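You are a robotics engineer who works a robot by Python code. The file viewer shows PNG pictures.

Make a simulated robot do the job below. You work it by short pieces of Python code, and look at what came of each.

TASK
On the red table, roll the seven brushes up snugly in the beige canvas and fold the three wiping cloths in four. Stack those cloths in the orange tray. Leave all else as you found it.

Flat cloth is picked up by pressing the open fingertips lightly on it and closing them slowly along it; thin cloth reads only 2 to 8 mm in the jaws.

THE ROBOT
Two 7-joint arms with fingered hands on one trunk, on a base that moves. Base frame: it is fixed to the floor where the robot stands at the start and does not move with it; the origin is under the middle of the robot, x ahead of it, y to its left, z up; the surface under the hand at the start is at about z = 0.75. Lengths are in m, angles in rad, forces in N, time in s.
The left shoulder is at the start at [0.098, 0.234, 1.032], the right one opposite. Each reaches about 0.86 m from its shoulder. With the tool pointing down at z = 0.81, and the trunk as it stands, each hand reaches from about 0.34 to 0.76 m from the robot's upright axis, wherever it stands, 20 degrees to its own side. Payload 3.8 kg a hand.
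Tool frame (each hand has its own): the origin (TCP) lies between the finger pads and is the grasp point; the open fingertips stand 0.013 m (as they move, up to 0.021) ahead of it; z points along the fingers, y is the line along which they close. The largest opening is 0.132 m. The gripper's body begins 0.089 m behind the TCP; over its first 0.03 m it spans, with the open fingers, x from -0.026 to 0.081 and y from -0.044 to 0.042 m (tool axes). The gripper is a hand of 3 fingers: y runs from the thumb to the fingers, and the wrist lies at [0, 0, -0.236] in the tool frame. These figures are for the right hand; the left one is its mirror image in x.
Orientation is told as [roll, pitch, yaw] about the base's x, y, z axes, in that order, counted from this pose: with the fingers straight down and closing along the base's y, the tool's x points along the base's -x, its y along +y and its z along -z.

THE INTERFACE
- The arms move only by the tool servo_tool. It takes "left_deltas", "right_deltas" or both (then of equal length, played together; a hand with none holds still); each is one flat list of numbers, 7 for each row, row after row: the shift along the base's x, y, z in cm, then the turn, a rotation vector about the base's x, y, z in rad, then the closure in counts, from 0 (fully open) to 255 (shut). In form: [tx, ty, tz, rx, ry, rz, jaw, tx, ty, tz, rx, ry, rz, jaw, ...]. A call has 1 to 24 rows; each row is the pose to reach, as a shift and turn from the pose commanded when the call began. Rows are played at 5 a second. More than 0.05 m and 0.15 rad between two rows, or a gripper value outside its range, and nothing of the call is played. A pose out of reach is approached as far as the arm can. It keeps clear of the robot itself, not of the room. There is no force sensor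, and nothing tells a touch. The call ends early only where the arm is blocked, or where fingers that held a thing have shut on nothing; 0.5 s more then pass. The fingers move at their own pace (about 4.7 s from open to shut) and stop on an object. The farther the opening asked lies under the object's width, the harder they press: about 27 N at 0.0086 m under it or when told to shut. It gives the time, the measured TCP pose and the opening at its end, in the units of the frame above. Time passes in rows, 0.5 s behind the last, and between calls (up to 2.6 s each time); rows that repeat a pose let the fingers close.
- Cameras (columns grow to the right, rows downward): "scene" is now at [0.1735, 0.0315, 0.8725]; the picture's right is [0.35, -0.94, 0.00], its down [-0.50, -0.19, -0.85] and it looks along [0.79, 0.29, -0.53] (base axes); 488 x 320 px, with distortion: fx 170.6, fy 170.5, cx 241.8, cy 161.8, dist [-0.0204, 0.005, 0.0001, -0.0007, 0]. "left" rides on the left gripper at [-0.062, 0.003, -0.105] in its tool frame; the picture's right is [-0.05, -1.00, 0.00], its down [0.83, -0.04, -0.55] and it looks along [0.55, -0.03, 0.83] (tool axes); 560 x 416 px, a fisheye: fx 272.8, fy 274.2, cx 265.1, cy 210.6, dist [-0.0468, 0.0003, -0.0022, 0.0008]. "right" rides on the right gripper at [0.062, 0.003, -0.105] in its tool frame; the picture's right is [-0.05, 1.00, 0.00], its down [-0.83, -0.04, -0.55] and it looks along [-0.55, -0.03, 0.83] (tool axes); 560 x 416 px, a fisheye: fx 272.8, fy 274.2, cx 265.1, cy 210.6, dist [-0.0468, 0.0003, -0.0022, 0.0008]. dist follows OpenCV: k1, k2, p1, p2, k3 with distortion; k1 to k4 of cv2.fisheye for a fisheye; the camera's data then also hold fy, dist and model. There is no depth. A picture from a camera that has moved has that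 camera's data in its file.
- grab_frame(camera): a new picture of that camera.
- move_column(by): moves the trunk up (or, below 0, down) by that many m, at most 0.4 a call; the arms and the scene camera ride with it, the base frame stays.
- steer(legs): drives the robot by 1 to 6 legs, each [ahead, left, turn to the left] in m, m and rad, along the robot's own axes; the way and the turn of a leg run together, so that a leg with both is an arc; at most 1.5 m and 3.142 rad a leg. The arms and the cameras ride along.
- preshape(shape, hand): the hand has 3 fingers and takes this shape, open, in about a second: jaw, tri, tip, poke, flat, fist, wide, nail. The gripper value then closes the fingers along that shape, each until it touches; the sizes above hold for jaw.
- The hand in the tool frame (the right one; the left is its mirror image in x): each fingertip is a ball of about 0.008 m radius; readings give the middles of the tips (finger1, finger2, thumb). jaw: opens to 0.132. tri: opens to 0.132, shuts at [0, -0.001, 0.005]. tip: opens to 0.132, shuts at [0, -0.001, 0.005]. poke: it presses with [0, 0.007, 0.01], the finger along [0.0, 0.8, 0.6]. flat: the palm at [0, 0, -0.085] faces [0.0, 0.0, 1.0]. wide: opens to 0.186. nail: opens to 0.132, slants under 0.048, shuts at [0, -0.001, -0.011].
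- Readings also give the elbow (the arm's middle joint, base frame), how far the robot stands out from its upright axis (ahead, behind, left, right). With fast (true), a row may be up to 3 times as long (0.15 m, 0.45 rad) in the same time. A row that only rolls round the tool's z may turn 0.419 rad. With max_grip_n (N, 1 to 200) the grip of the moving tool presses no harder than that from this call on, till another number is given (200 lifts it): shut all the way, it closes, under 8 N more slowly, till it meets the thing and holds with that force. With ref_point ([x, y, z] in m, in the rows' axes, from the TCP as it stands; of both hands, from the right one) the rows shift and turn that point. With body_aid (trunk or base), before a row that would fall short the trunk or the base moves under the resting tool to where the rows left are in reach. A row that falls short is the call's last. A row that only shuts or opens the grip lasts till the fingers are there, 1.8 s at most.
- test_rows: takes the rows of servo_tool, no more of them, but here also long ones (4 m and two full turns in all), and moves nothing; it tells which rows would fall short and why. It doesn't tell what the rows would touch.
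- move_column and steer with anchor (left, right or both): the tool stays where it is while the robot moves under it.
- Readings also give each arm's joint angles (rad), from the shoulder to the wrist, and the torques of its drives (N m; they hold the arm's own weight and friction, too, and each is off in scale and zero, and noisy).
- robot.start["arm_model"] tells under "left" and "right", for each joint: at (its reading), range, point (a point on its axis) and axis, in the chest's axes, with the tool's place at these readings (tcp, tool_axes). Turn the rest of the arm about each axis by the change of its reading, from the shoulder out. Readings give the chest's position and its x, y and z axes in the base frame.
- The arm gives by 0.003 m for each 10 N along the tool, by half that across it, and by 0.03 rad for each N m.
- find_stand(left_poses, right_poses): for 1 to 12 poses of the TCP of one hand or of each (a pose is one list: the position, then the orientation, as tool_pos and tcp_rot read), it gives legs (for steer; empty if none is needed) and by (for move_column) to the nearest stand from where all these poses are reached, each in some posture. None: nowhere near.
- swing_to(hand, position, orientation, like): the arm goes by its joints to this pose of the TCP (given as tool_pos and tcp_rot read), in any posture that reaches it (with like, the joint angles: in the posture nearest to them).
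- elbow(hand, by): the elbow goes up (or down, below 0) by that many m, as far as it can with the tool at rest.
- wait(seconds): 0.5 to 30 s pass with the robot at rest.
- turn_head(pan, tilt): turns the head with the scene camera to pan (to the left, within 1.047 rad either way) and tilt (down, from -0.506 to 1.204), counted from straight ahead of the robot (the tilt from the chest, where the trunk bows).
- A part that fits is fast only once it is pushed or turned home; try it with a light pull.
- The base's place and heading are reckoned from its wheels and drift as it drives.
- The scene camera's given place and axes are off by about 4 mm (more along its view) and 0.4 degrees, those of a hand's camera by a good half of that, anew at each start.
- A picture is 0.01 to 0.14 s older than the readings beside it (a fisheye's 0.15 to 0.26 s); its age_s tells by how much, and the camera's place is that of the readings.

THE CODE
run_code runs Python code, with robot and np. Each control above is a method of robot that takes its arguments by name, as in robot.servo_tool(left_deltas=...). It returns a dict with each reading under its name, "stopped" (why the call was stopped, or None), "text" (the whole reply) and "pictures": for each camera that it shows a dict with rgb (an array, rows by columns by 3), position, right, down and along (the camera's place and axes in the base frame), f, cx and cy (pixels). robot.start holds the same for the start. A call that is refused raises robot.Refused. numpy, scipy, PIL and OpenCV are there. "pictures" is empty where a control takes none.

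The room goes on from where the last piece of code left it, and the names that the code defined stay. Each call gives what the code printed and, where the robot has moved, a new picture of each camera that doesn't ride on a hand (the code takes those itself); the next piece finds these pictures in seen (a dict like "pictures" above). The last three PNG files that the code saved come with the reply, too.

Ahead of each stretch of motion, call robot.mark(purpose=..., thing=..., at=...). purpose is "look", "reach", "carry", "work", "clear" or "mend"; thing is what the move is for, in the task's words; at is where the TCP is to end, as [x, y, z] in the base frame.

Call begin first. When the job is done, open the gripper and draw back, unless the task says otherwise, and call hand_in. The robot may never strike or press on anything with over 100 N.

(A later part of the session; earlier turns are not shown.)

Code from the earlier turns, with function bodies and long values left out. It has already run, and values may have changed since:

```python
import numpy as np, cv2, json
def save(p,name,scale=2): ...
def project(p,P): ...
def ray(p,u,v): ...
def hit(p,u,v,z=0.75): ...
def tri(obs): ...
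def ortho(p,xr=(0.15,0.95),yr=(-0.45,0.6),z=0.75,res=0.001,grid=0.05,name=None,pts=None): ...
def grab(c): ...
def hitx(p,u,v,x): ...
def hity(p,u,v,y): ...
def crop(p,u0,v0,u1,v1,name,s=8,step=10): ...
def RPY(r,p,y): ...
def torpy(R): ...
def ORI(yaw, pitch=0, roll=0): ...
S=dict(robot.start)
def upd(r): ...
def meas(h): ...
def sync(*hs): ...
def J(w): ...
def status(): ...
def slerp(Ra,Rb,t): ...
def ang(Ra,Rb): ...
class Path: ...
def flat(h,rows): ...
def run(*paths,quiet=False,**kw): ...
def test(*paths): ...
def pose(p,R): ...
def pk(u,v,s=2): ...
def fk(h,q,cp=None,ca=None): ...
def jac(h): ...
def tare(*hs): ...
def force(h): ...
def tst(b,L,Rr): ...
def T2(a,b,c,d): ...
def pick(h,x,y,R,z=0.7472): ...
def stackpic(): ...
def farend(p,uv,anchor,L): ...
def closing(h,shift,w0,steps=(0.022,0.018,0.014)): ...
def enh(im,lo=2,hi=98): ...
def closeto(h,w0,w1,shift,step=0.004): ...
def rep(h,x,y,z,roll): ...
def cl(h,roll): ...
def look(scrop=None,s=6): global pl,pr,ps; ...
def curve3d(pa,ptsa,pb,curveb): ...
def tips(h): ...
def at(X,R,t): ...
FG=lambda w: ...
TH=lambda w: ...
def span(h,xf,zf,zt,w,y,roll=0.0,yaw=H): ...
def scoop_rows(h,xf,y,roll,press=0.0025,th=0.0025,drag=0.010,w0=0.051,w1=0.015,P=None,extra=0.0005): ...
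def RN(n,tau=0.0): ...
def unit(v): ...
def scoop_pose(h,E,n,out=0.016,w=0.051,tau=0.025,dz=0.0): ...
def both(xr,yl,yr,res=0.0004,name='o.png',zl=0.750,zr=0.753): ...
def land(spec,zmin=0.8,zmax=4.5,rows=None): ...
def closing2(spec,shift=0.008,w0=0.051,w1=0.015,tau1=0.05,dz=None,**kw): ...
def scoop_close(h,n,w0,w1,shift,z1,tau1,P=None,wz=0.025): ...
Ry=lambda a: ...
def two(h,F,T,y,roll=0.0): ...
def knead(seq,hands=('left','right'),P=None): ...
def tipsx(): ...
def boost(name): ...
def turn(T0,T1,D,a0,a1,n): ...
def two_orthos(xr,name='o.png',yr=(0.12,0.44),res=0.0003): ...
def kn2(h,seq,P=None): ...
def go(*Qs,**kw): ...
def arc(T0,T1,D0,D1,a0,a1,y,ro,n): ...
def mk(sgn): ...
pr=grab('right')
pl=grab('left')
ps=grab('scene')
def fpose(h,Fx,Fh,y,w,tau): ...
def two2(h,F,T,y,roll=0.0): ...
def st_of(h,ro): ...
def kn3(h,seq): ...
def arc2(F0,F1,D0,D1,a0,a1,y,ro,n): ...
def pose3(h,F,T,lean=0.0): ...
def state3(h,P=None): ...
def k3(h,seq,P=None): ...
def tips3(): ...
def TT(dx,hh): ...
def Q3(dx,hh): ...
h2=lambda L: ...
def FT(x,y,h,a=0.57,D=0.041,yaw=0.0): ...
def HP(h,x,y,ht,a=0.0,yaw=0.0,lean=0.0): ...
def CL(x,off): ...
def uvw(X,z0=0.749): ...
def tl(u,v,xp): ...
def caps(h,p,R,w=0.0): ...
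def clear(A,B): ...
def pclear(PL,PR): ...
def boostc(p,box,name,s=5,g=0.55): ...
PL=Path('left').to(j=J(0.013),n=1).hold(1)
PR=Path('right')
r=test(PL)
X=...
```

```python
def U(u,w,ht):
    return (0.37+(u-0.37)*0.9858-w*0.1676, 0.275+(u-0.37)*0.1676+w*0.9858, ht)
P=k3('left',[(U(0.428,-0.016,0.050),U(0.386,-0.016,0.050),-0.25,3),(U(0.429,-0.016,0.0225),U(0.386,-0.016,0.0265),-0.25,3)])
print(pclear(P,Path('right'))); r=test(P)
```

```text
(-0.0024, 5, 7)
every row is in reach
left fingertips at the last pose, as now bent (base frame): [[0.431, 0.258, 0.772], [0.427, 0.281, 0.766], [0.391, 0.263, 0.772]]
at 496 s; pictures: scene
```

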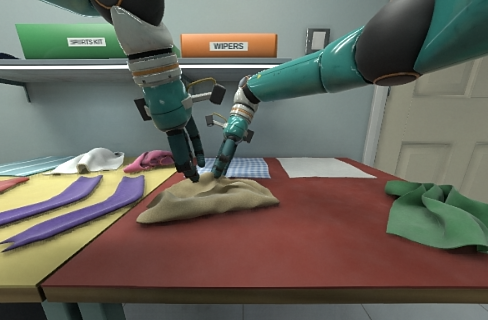

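```python
for rl in (-0.25,-0.4):
  for (xr,off,ar,rr) in ((0.489,-0.02,0.37,0.4),(0.490,-0.025,0.47,0.55),(0.490,-0.03,0.55,0.6)):
    A=pose3('left',U(0.427,-0.015,0.0235),U(0.387,-0.015,0.026),rl); B=HP('right',xr,CL(xr,off),0.024,ar,0.17,rr)
    wr=B[0]-B[1][:,2]*0.236
    print(rl,xr,ar,rr,clear(caps('left',A[0],A[1],0.023),caps('right',*B)),wr.round(3),round(float(np.linalg.norm(wr-np.array([-0.001,-0.019,1.035]))),3), 'lowest right',round(min(min(a[2],b[2])-r for a,b,r in caps('right',*B))-0.7505,4))
```

```text
-0.25 0.489 0.37 0.4 (0.0007, 4, 7) [0.565 0.188 0.986] 0.604 lowest right 0.0071
-0.25 0.49 0.47 0.55 (0.0086, 4, 7) [0.583 0.148 0.96 ] 0.612 lowest right 0.0051
-0.25 0.49 0.55 0.6 (0.0125, 4, 6) [0.595 0.131 0.945] 0.621 lowest right 0.0044
-0.4 0.489 0.37 0.4 (0.005, 4, 7) [0.565 0.188 0.986] 0.604 lowest right 0.0071
-0.4 0.49 0.47 0.55 (0.0117, 4, 7) [0.583 0.148 0.96 ] 0.612 lowest right 0.0051
-0.4 0.49 0.55 0.6 (0.0153, 4, 7) [0.595 0.131 0.945] 0.621 lowest right 0.0044
at 496 s; pictures: none, as the robot has not moved
```

```python
robot.mark(purpose='mend',thing='near edge of the beige canvas',at=[0.408,0.266,0.777])
PL=k3('left',[(U(0.420,-0.010,0.056),U(0.380,-0.010,0.053),-0.3,2),(U(0.427,-0.014,0.040),U(0.387,-0.014,0.041),-0.35,2),(U(0.427,-0.015,0.0240),U(0.387,-0.015,0.0262),-0.35,3)])
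PR=Path('right').to(*HP('right',0.490,CL(0.49,-0.025),0.026,0.47,0.17,0.55),n=2)
print(pclear(PL,PR)); r=test(PL,PR)
if 'every row' in r['text']:
    run(PL,PR,quiet=True); tips3(); look((150,160,270,225),s=10)
```

```text
(0.0107, 4, 7)
every row is in reach
left fingertips at the last pose, as now bent (base frame): [[0.431, 0.259, 0.774], [0.426, 0.281, 0.766], [0.39, 0.264, 0.772]]
right fingertips at the last pose, as now bent (base frame): [[0.498, 0.28, 0.779], [0.496, 0.26, 0.766], [0.488, 0.268, 0.778]]
left F [0.429  0.2704 0.0234] dh 0.0076 T [0.3913 0.2634 0.0251] w 0.023 errz -1.0
right F [0.4978 0.2703 0.0222] dh 0.0136 T [0.4891 0.2673 0.0277] w 0.0041 errz -3.2
at 498 s; pictures: scene, r.png, l.png, a.png
```

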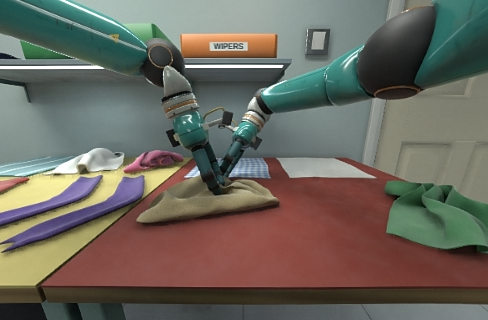

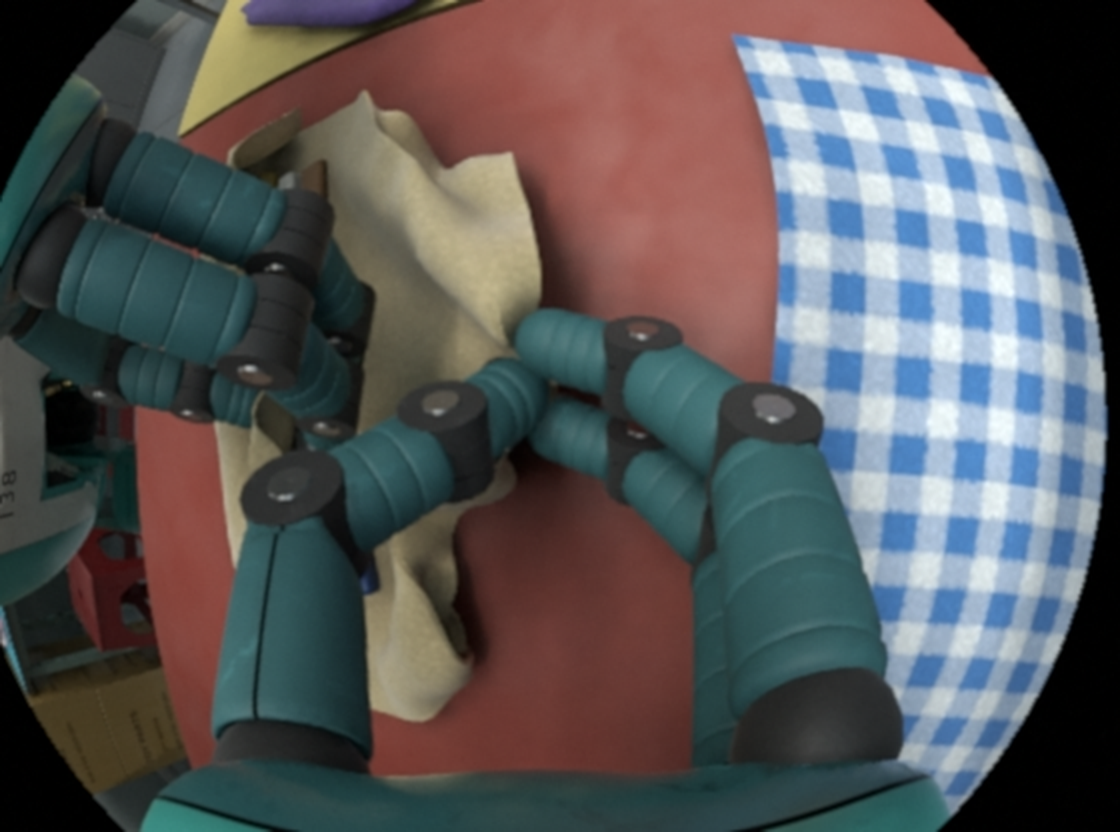

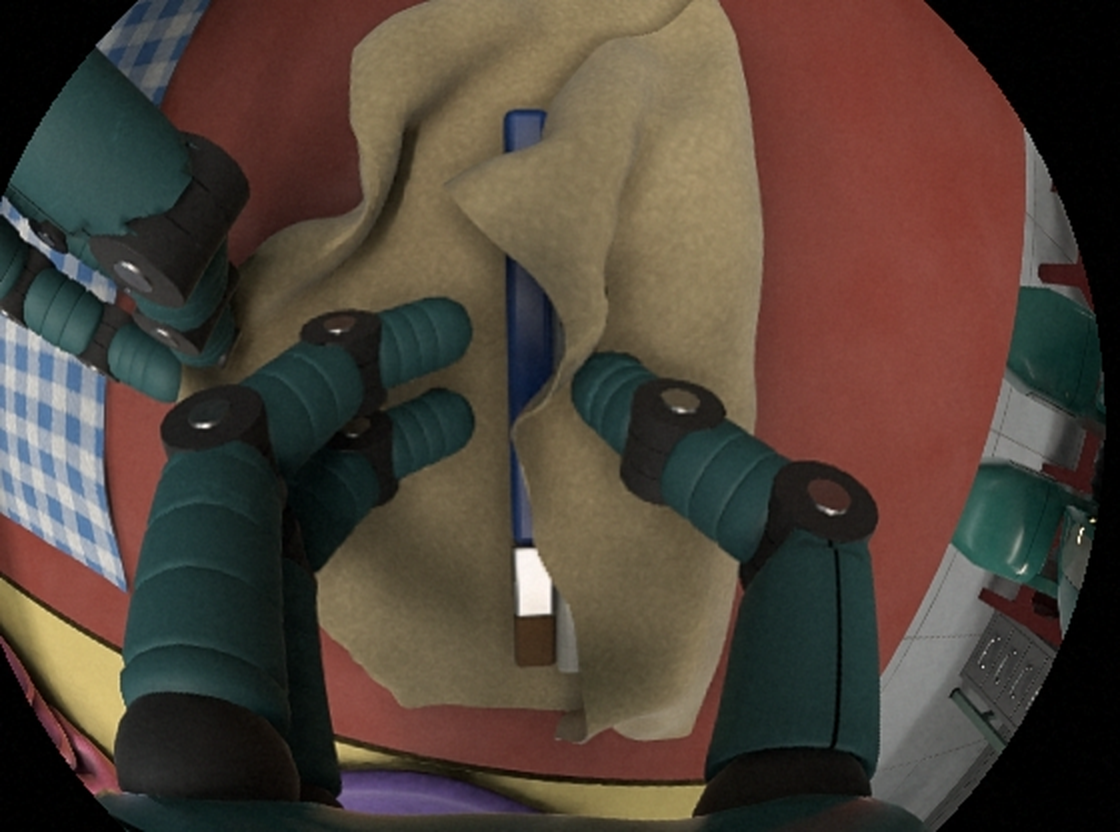

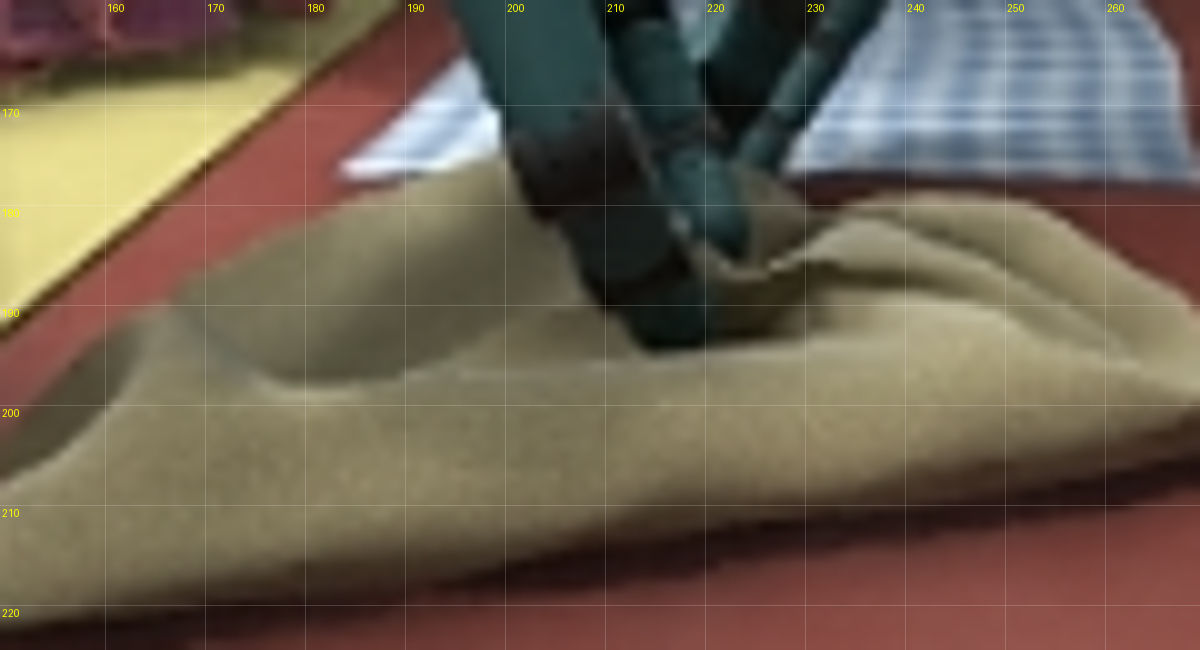

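```python
print(S['time']); tips3()
p,R,j=pose3('left',U(0.4055,-0.015,0.0250),U(0.3885,-0.015,0.0258),-0.35)
P=Path('left').to(p,R,255,n=4).hold(2)
run(P,max_grip_n=20,quiet=True); tips3(); look(); crop(pl,215,120,335,260,'b.png',s=7)
```

```text
497.9
left F [0.429  0.2704 0.0234] dh 0.0076 T [0.3913 0.2634 0.0251] w 0.023 errz -1.0
right F [0.4978 0.2703 0.0222] dh 0.0136 T [0.4891 0.2673 0.0277] w 0.0041 errz -3.2
left F [0.405  0.2658 0.0231] dh 0.0091 T [0.394  0.2638 0.0224] w 0.0 errz -1.3
right F [0.4976 0.2704 0.0224] dh 0.0136 T [0.4889 0.2674 0.0279] w 0.0041 errz -3.0
at 500 s; pictures: scene, r.png, l.png, b.png
```

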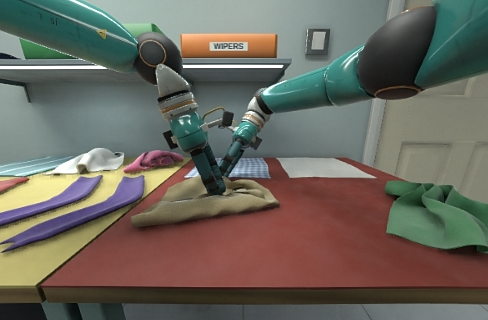

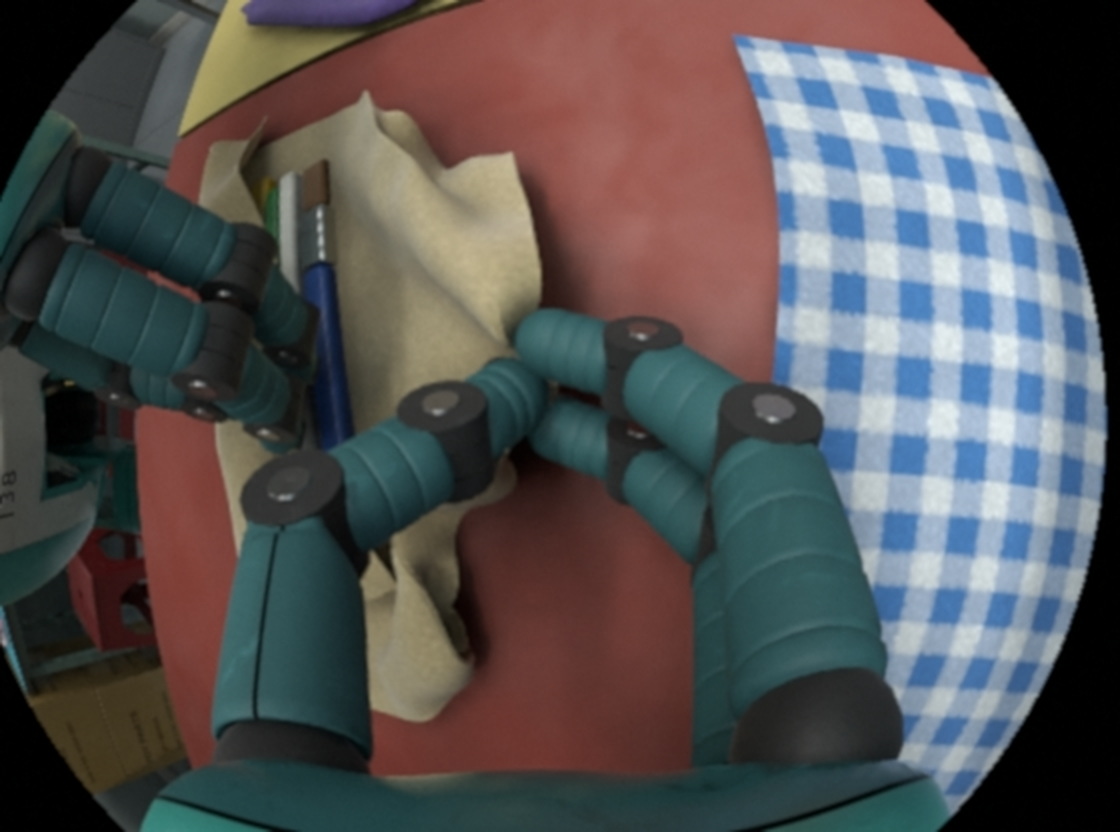

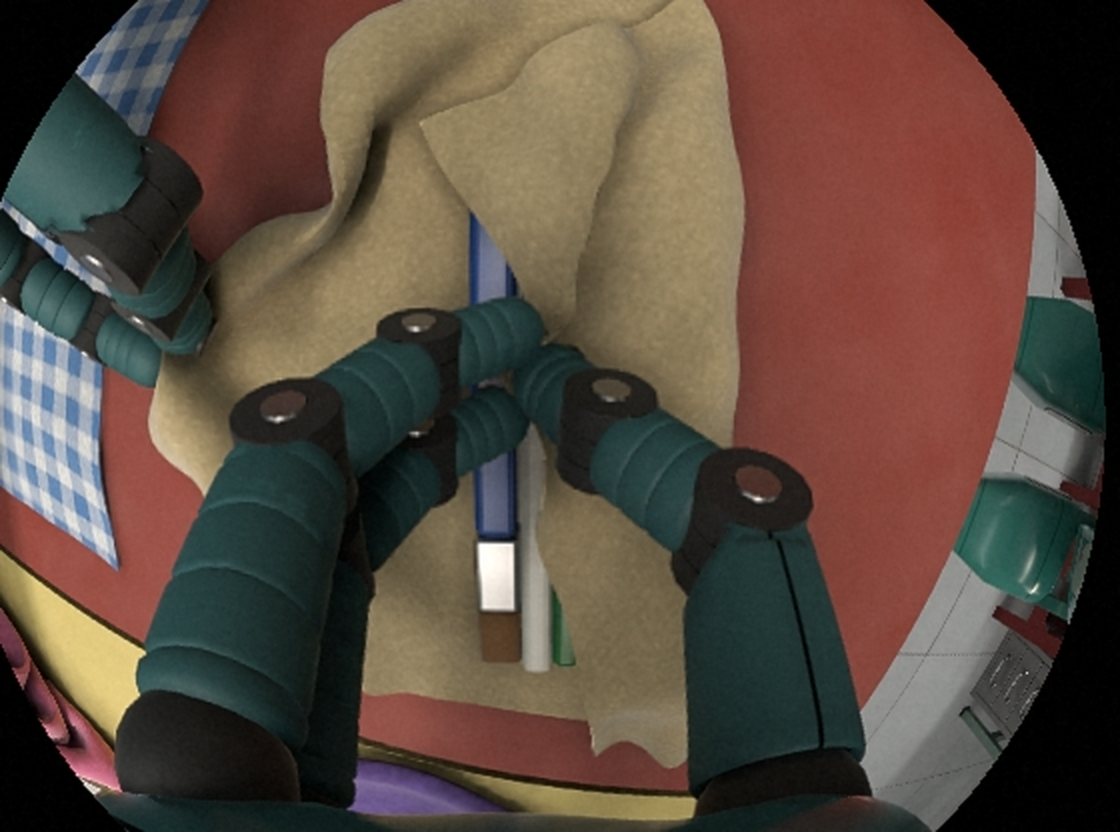

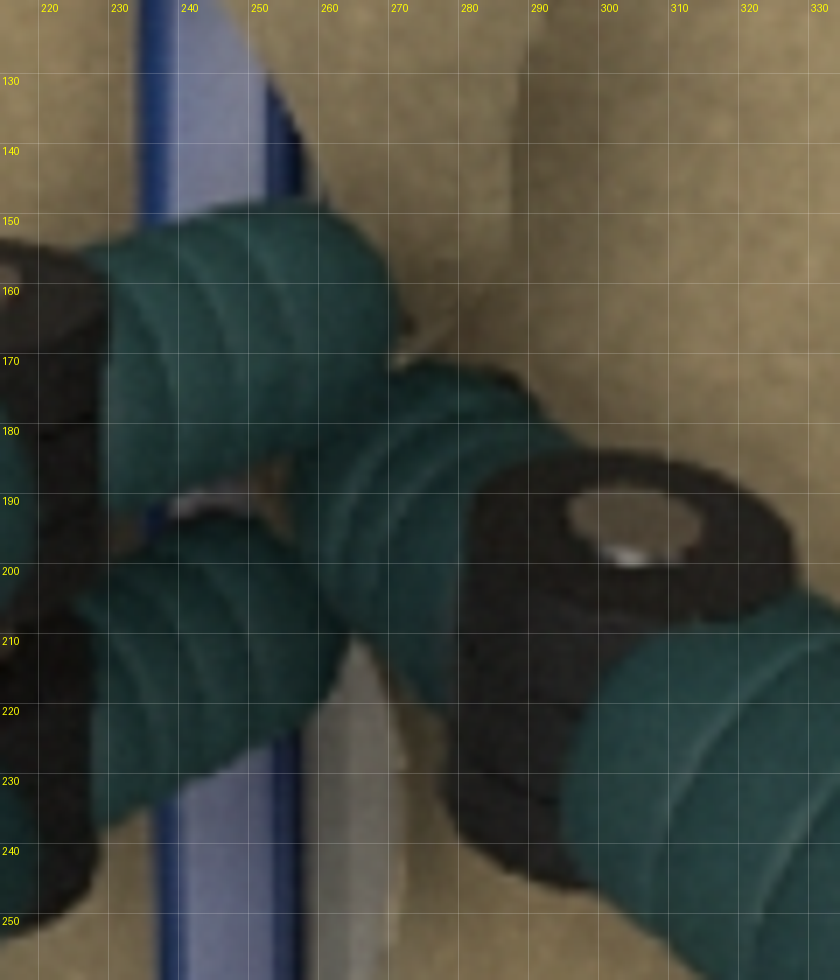

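```python
P=Path('left').to(d=[-0.008,-0.001,0.020],n=3)
run(P,quiet=True); tips3(); look((150,160,270,225),s=10)
```

```text
left F [0.3947 0.2642 0.0432] dh 0.0097 T [0.3895 0.2635 0.0443] w 0.0 errz -1.5
right F [0.4978 0.2703 0.0222] dh 0.0136 T [0.489  0.2673 0.0277] w 0.0041 errz -3.2
at 501 s; pictures: scene, r.png, l.png, a.png
```

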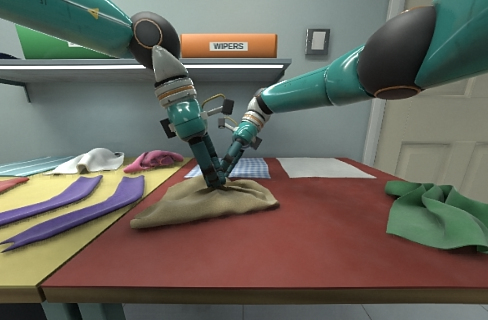

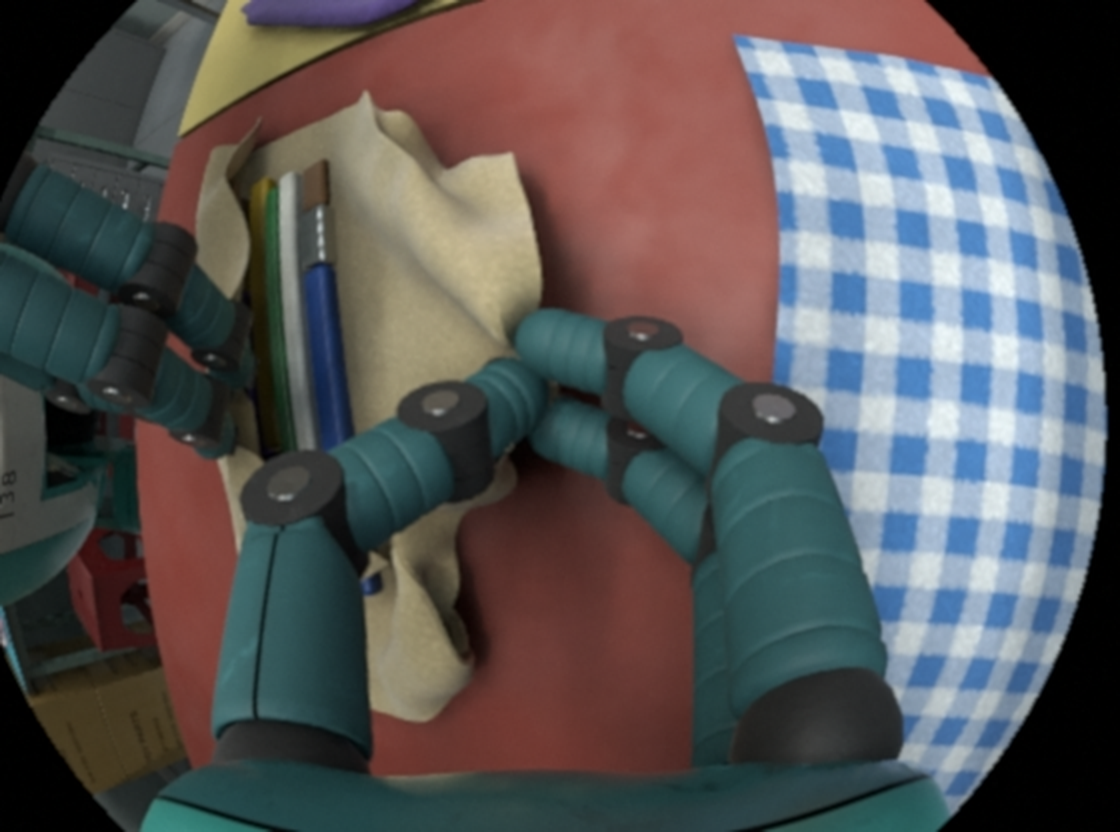

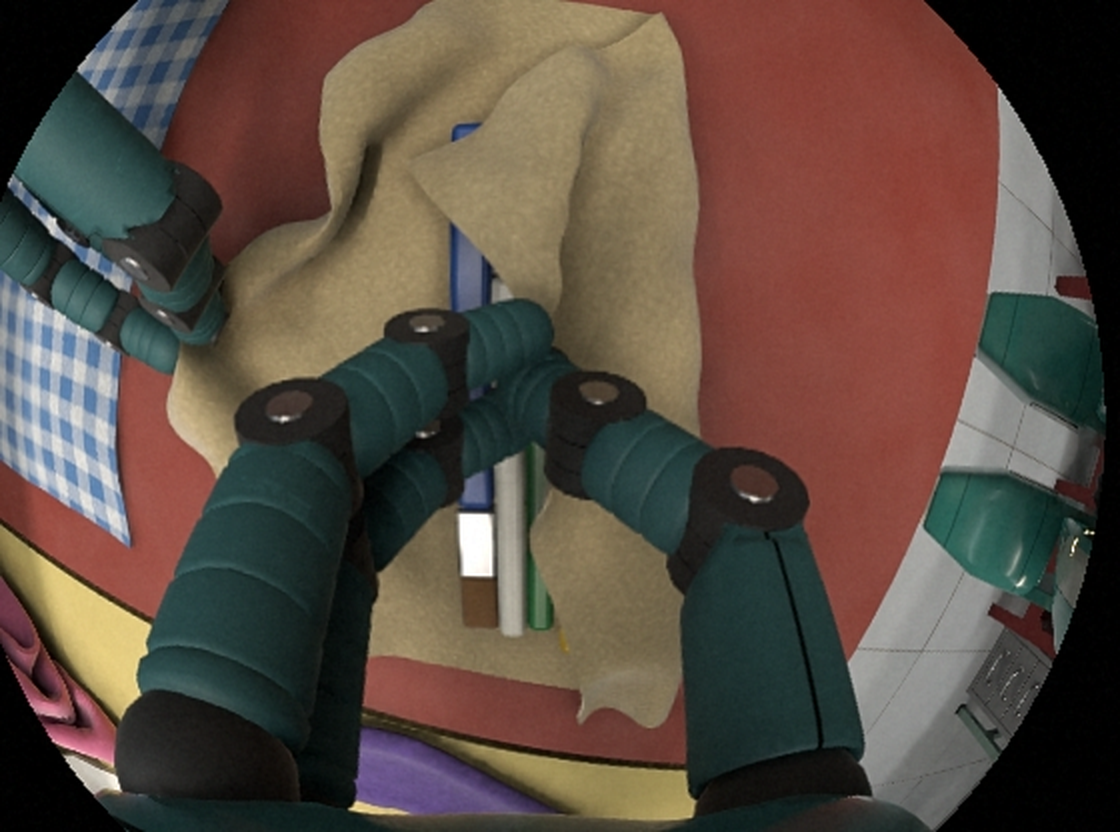

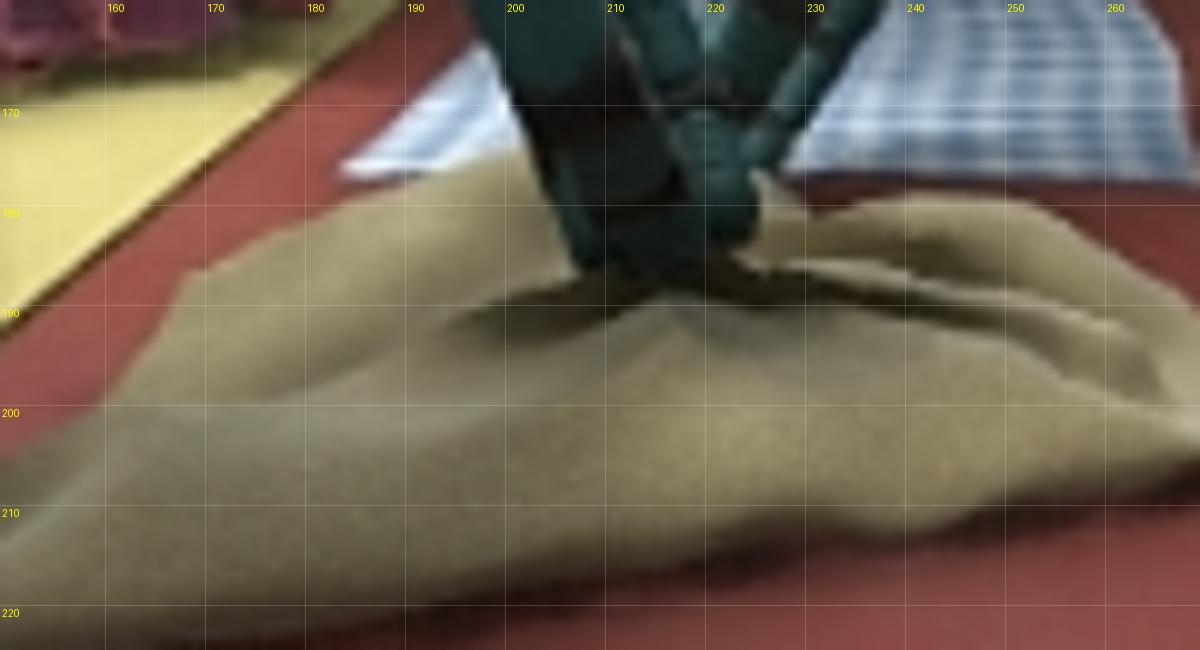

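```python
robot.mark(purpose='work',thing='beige canvas with the brushes',at=[0.38,0.263,0.85])
PL=Path('left').to(*HP('left',0.372,CL(0.372,-0.013),0.064,-0.18,0.17,-0.3),n=3).to(*HP('left',0.355,CL(0.355,-0.010),0.076,-0.30,0.17,-0.25),n=4).to(*HP('left',0.355,CL(0.355,-0.008),0.083,-0.33,0.17,-0.25),n=5)
PR=Path('right').to(*HP('right',0.474,CL(0.474,-0.022),0.052,0.47,0.17,0.45),n=3).to(*HP('right',0.440,CL(0.44,-0.02),0.086,0.55,0.17,0.38),n=4).to(*HP('right',0.404,CL(0.404,-0.018),0.110,0.72,0.17,0.35),n=5)
print(pclear(PL,PR)); r=test(PL,PR)
w=[q[0]-q[1][:,2]*0.236 for q in PR.rows]; print(np.round(w,3)[[2,4,6,8,11]])
if 'every row' in r['text']:
    run(PL,PR,quiet=True); tips3(); look((130,130,290,235),s=7)
```

```text
(0.0073, 4, 6)
every row is in reach
left fingertips at the last pose, as now bent (base frame): [[0.359, 0.254, 0.832], [0.359, 0.277, 0.826], [0.354, 0.265, 0.829]]
right fingertips at the last pose, as now bent (base frame): [[0.412, 0.274, 0.86], [0.409, 0.251, 0.851], [0.403, 0.261, 0.863]]
[[0.569 0.171 1.   ]
 [0.561 0.177 1.016]
 [0.552 0.183 1.032]
 [0.55  0.182 1.035]
 [0.547 0.181 1.036]]
left F [0.3592 0.265  0.0813] dh 0.0057 T [0.3531 0.2643 0.0809] w 0.0 errz -1.8
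right F [0.4108 0.2631 0.1047] dh 0.0097 T [0.4045 0.2614 0.1125] w 0.0041 errz -3.3
at 505 s; pictures: scene, r.png, l.png, a.png
```

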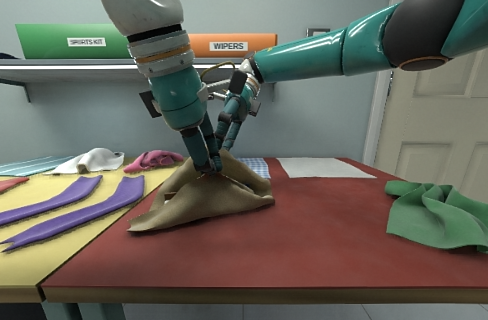

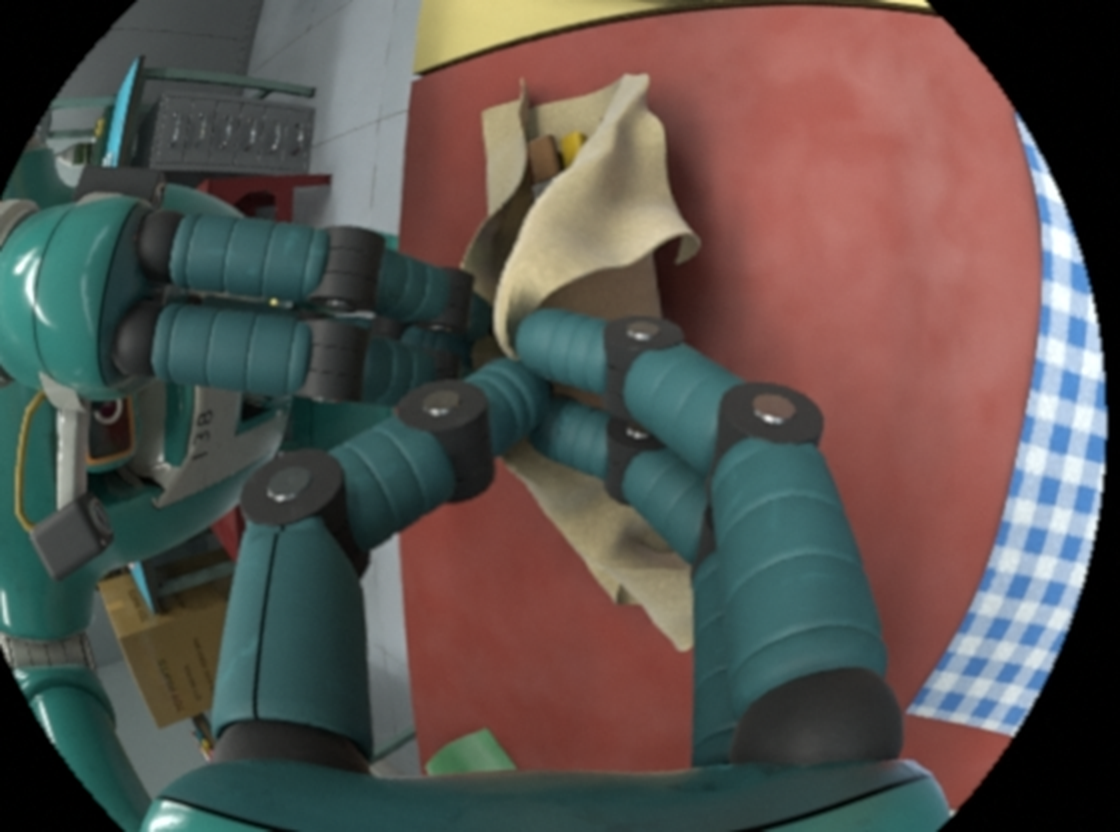

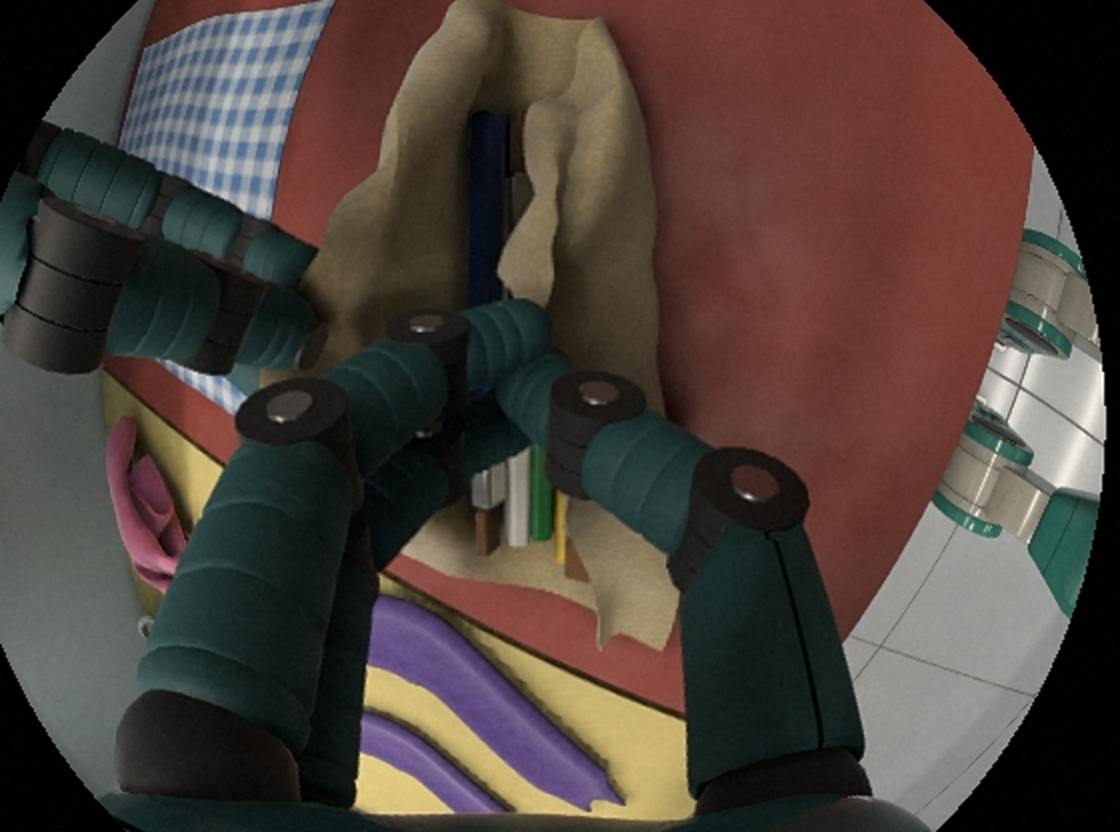

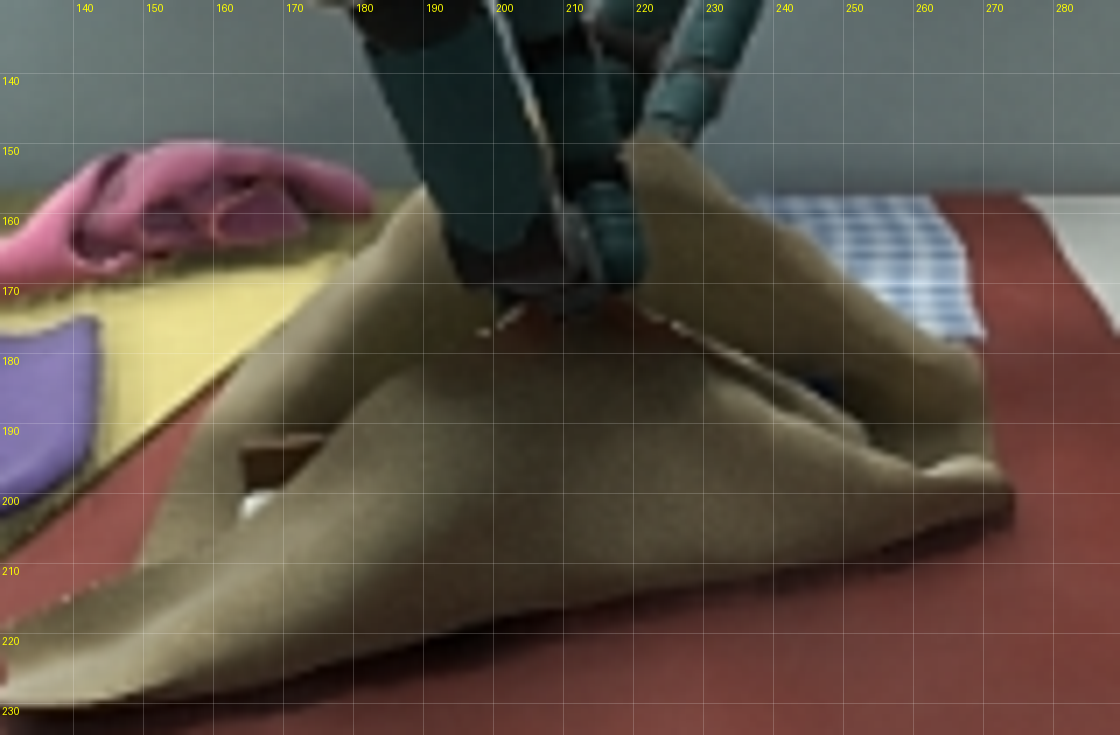

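```python
print('rear',[uvw(hit(pl,*h2([a])[0],0.7475+0.012),0.7475) for a in [(650,180),(657,300),(665,410)]])
print('front',[uvw(hit(pr,*h2([a])[0],0.7505+0.014),0.7505) for a in [(660,290),(665,150)]])
for n,(a,b) in {'black?':((577,580),(540,138)),'yellow':((560,563),(573,135))}.items():
    X,e=tri([(pl,*h2([a])[0]),(pr,*h2([b])[0])]); print(n,uvw(X),np.round(e,4))
for n,(a,b) in {'blue':((486,553),(164,196)),'white':((518,545),(164.5,202))}.items():
    X,e=tri([(pl,*h2([a])[0]),(ps,*b)]); print(n,uvw(X),np.round(e,4))
for xl,ol,hl,al,rl in ((0.30,0.0,0.04,-0.08,-0.3),(0.295,0.005,0.033,-0.05,-0.4),(0.295,0.015,0.033,-0.05,-0.45)):
  for xr,hr in ((0.36,0.11),(0.345,0.10),(0.335,0.09)):
    A=HP('left',xl,CL(xl,ol),hl,al,0.17,rl); B=HP('right',xr,CL(xr,-0.02),hr,0.8,0.17,0.4)
    print(xl,ol,xr,clear(caps('left',*A),caps('right',*B)))
  r=test(Path('left').to(*A))
```

```text
rear [array([ 0.3438, -0.0651,  0.012 ]), array([ 0.3379, -0.0243,  0.012 ]), array([0.3304, 0.0128, 0.012 ])]
front [array([0.3952, 0.0072, 0.014 ]), array([0.4046, 0.0626, 0.014 ])]
black? [0.351  0.0808 0.0233] [0.0007 0.0007]
yellow [0.3616 0.082  0.0132] [0.0007 0.0007]
blue [0.3904 0.0818 0.0228] [0.0002 0.0002]
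white [0.3795 0.0787 0.0157] [0.0005 0.0005]
0.3 0.0 0.36 (0.0191, 5, 6)
0.3 0.0 0.345 (0.0063, 5, 0)
0.3 0.0 0.335 (-0.0043, 4, 0)
every row is in reach
left fingertips at the last pose, as now bent (base frame): [[0.306, 0.253, 0.788], [0.303, 0.275, 0.782], [0.299, 0.263, 0.786]]
0.295 0.005 0.36 (0.0314, 5, 6)
0.295 0.005 0.345 (0.0174, 5, 0)
0.295 0.005 0.335 (0.007, 4, 0)
every row is in reach
left fingertips at the last pose, as now bent (base frame): [[0.301, 0.257, 0.782], [0.298, 0.279, 0.773], [0.294, 0.268, 0.779]]
0.295 0.015 0.36 (0.0384, 4, 0)
0.295 0.015 0.345 (0.0249, 4, 0)
0.295 0.015 0.335 (0.017, 4, 0)
every row is in reach
left fingertips at the last pose, as now bent (base frame): [[0.3, 0.267, 0.783], [0.298, 0.289, 0.773], [0.294, 0.278, 0.779]]
at 505 s; pictures: scene
```

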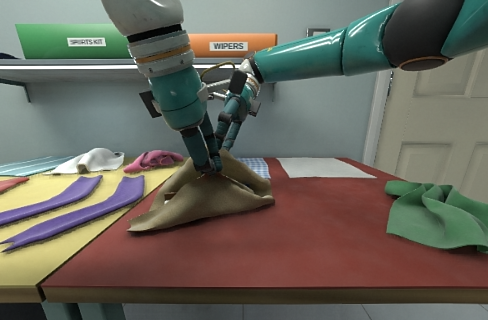

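```python
PL=Path('left').to(*HP('left',0.325,CL(0.325,-0.004),0.068,-0.2,0.17,-0.32),n=4).to(*HP('left',0.303,CL(0.303,0.002),0.050,-0.09,0.17,-0.38),n=3).to(*HP('left',0.297,CL(0.297,0.005),0.040,-0.06,0.17,-0.4),n=4)
PR=Path('right').to(*HP('right',0.388,CL(0.388,-0.018),0.115,0.74,0.17,0.37),n=4).to(*HP('right',0.368,CL(0.368,-0.019),0.114,0.78,0.17,0.4),n=3).to(*HP('right',0.343,CL(0.343,-0.02),0.101,0.8,0.17,0.4),n=4)
print(pclear(PL,PR)); r=test(PL,PR)
if 'every row' in r['text']:
    run(PL,PR,quiet=True); tips3(); look((130,130,290,245),s=7)
```

```text
(0.01, 5, 7)
every row is in reach
left fingertips at the last pose, as now bent (base frame): [[0.302, 0.257, 0.789], [0.3, 0.279, 0.78], [0.296, 0.268, 0.786]]
right fingertips at the last pose, as now bent (base frame): [[0.352, 0.261, 0.85], [0.347, 0.239, 0.841], [0.344, 0.248, 0.853]]
left F [0.3016 0.2683 0.0369] dh 0.0094 T [0.2954 0.2679 0.038 ] w 0.0 errz -2.2
right F [0.3496 0.2501 0.0954] dh 0.0105 T [0.3438 0.2483 0.1036] w 0.0041 errz -3.1
at 507 s; pictures: scene, r.png, l.png, a.png
```

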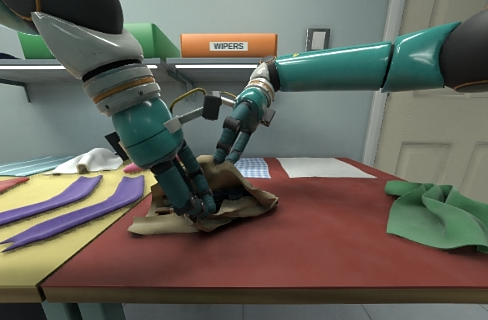

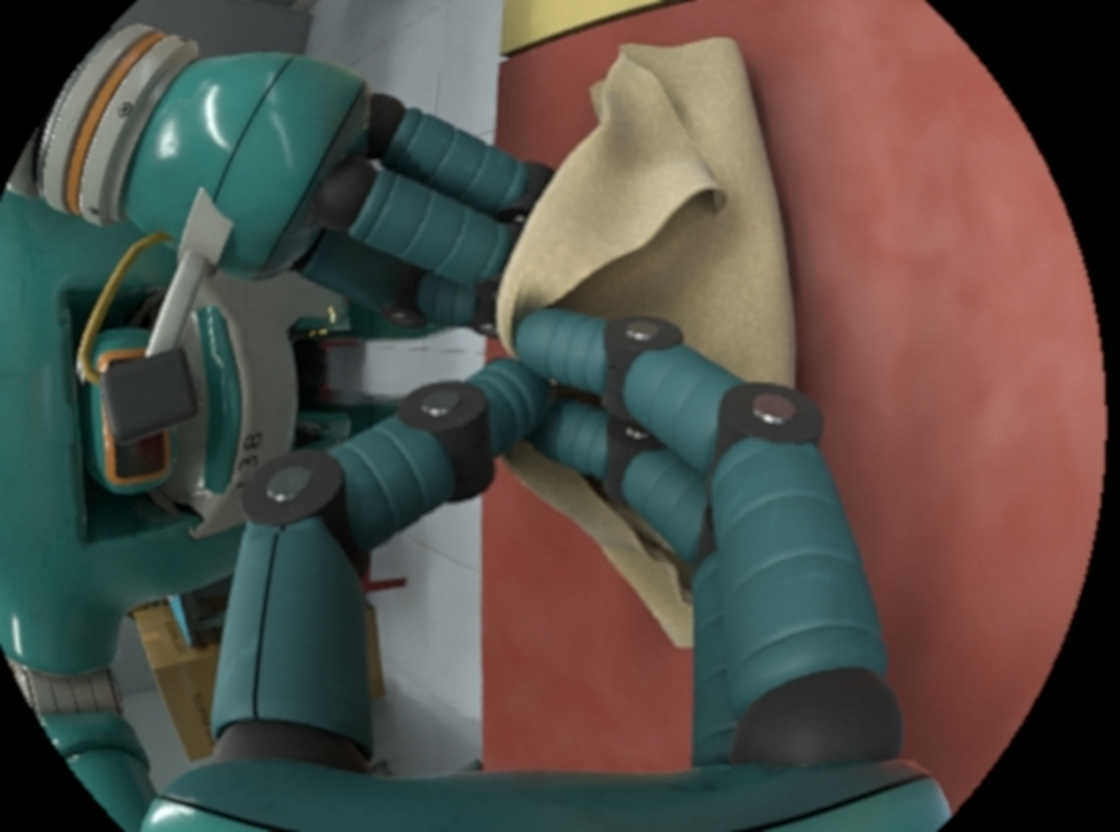

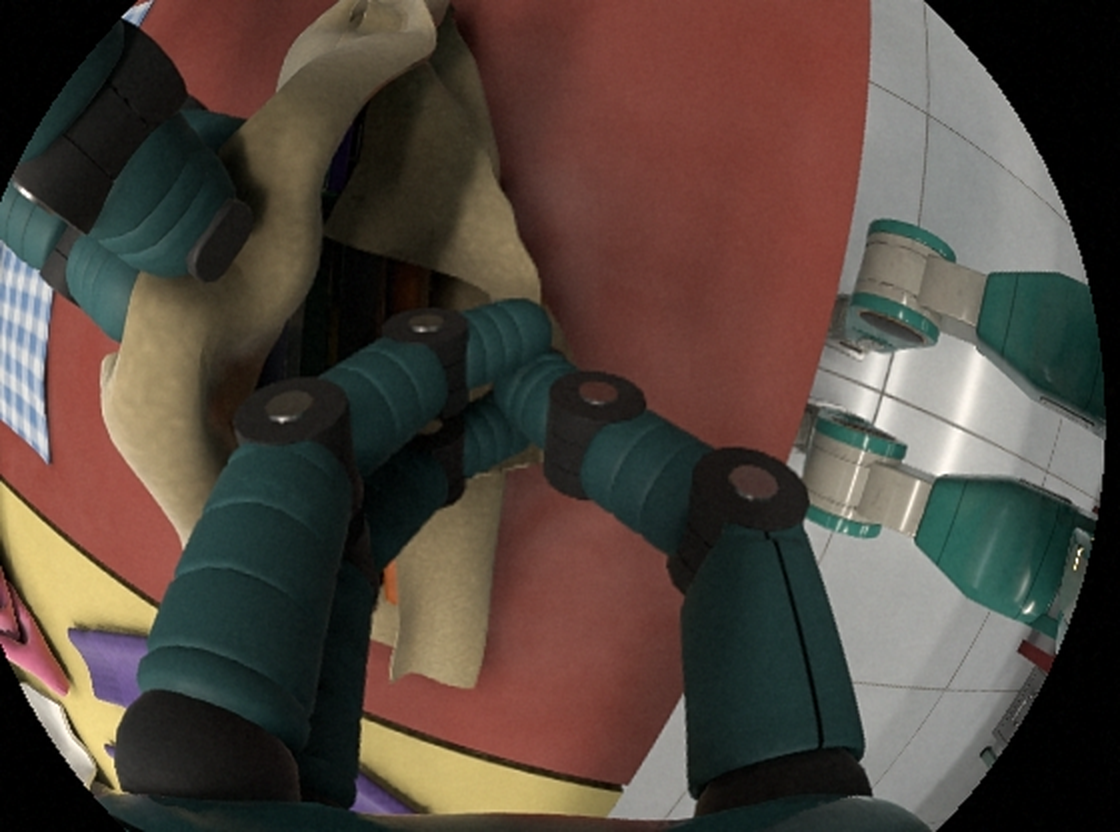

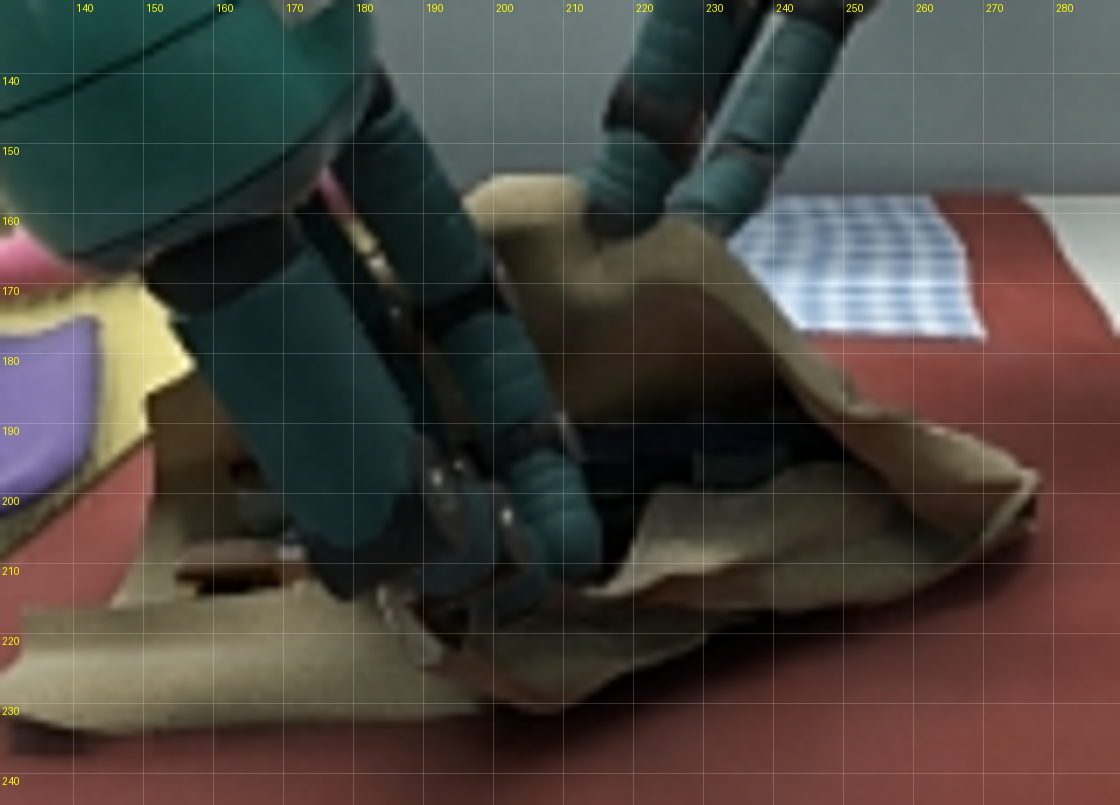

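```python
boostc(pl,(110,30,260,320),'b.png',s=4,g=0.4); boostc(ps,(140,170,290,235),'a.png',s=8,g=0.4)
print('front',[uvw(hit(pr,*h2([a])[0],0.7505+0.014),0.7505) for a in [(742,60),(775,200),(795,330)]])
print('orange rear',uvw(hit(pl,*h2([(430,290)])[0],0.7475+0.008),0.7475))
```

```text
front [array([0.3824, 0.0936, 0.014 ]), array([0.381 , 0.0347, 0.014 ]), array([ 0.3808, -0.0099,  0.014 ])]
orange rear [ 0.3327 -0.0151  0.008 ]
at 507 s; pictures: b.png, a.png
```

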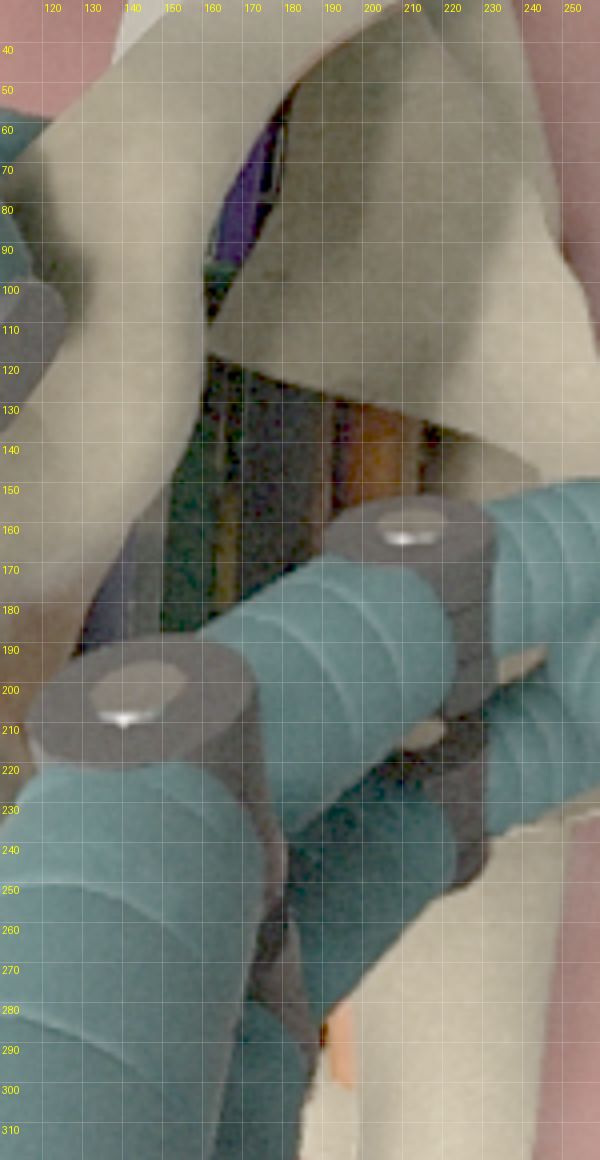

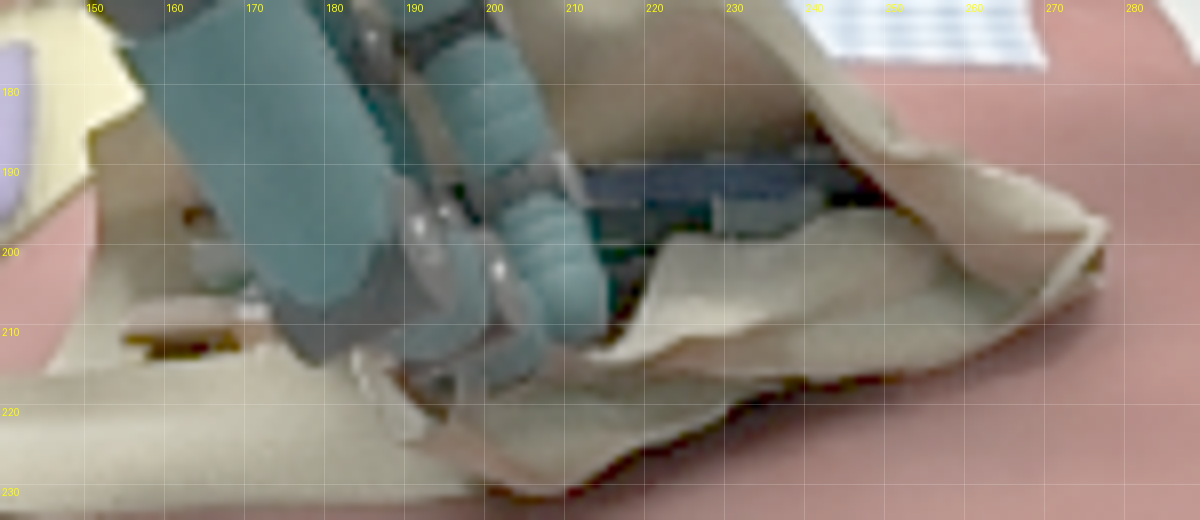

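```python
PL=Path('left').to(*HP('left',0.291,CL(0.291,0.017),0.030,-0.05,0.17,-0.45),n=2)
PR=Path('right').hold(1).to(*HP('right',0.322,CL(0.322,-0.024),0.084,0.8,0.17,0.42),n=4)
print(pclear(PL,PR)); r=test(PL,PR)
if 'every row' in r['text'] and pclear(PL,PR)[0]>0.005:
    run(PL,PR,quiet=True); tips3(); look(); boostc(ps,(140,160,290,235),'a.png',s=8,g=0.4)
    print('front',[uvw(hit(pr,*h2([a])[0],0.7505+0.014),0.7505) for a in [(742,60),(775,200),(795,330)]])
```

```text
(0.0194, 4, 0)
every row is in reach
left fingertips at the last pose, as now bent (base frame): [[0.296, 0.269, 0.78], [0.294, 0.29, 0.77], [0.29, 0.279, 0.776]]
right fingertips at the last pose, as now bent (base frame): [[0.331, 0.253, 0.834], [0.326, 0.232, 0.824], [0.323, 0.241, 0.836]]
left F [0.2954 0.2786 0.027 ] dh 0.0104 T [0.2893 0.2782 0.0281] w 0.0 errz -2.1
right F [0.329  0.2425 0.0782] dh 0.0107 T [0.3234 0.2406 0.0864] w 0.0041 errz -3.2
front [array([0.3661, 0.0794, 0.014 ]), array([0.3641, 0.0254, 0.014 ]), array([ 0.3634, -0.0152,  0.014 ])]
at 509 s; pictures: scene, r.png, l.png, a.png
```

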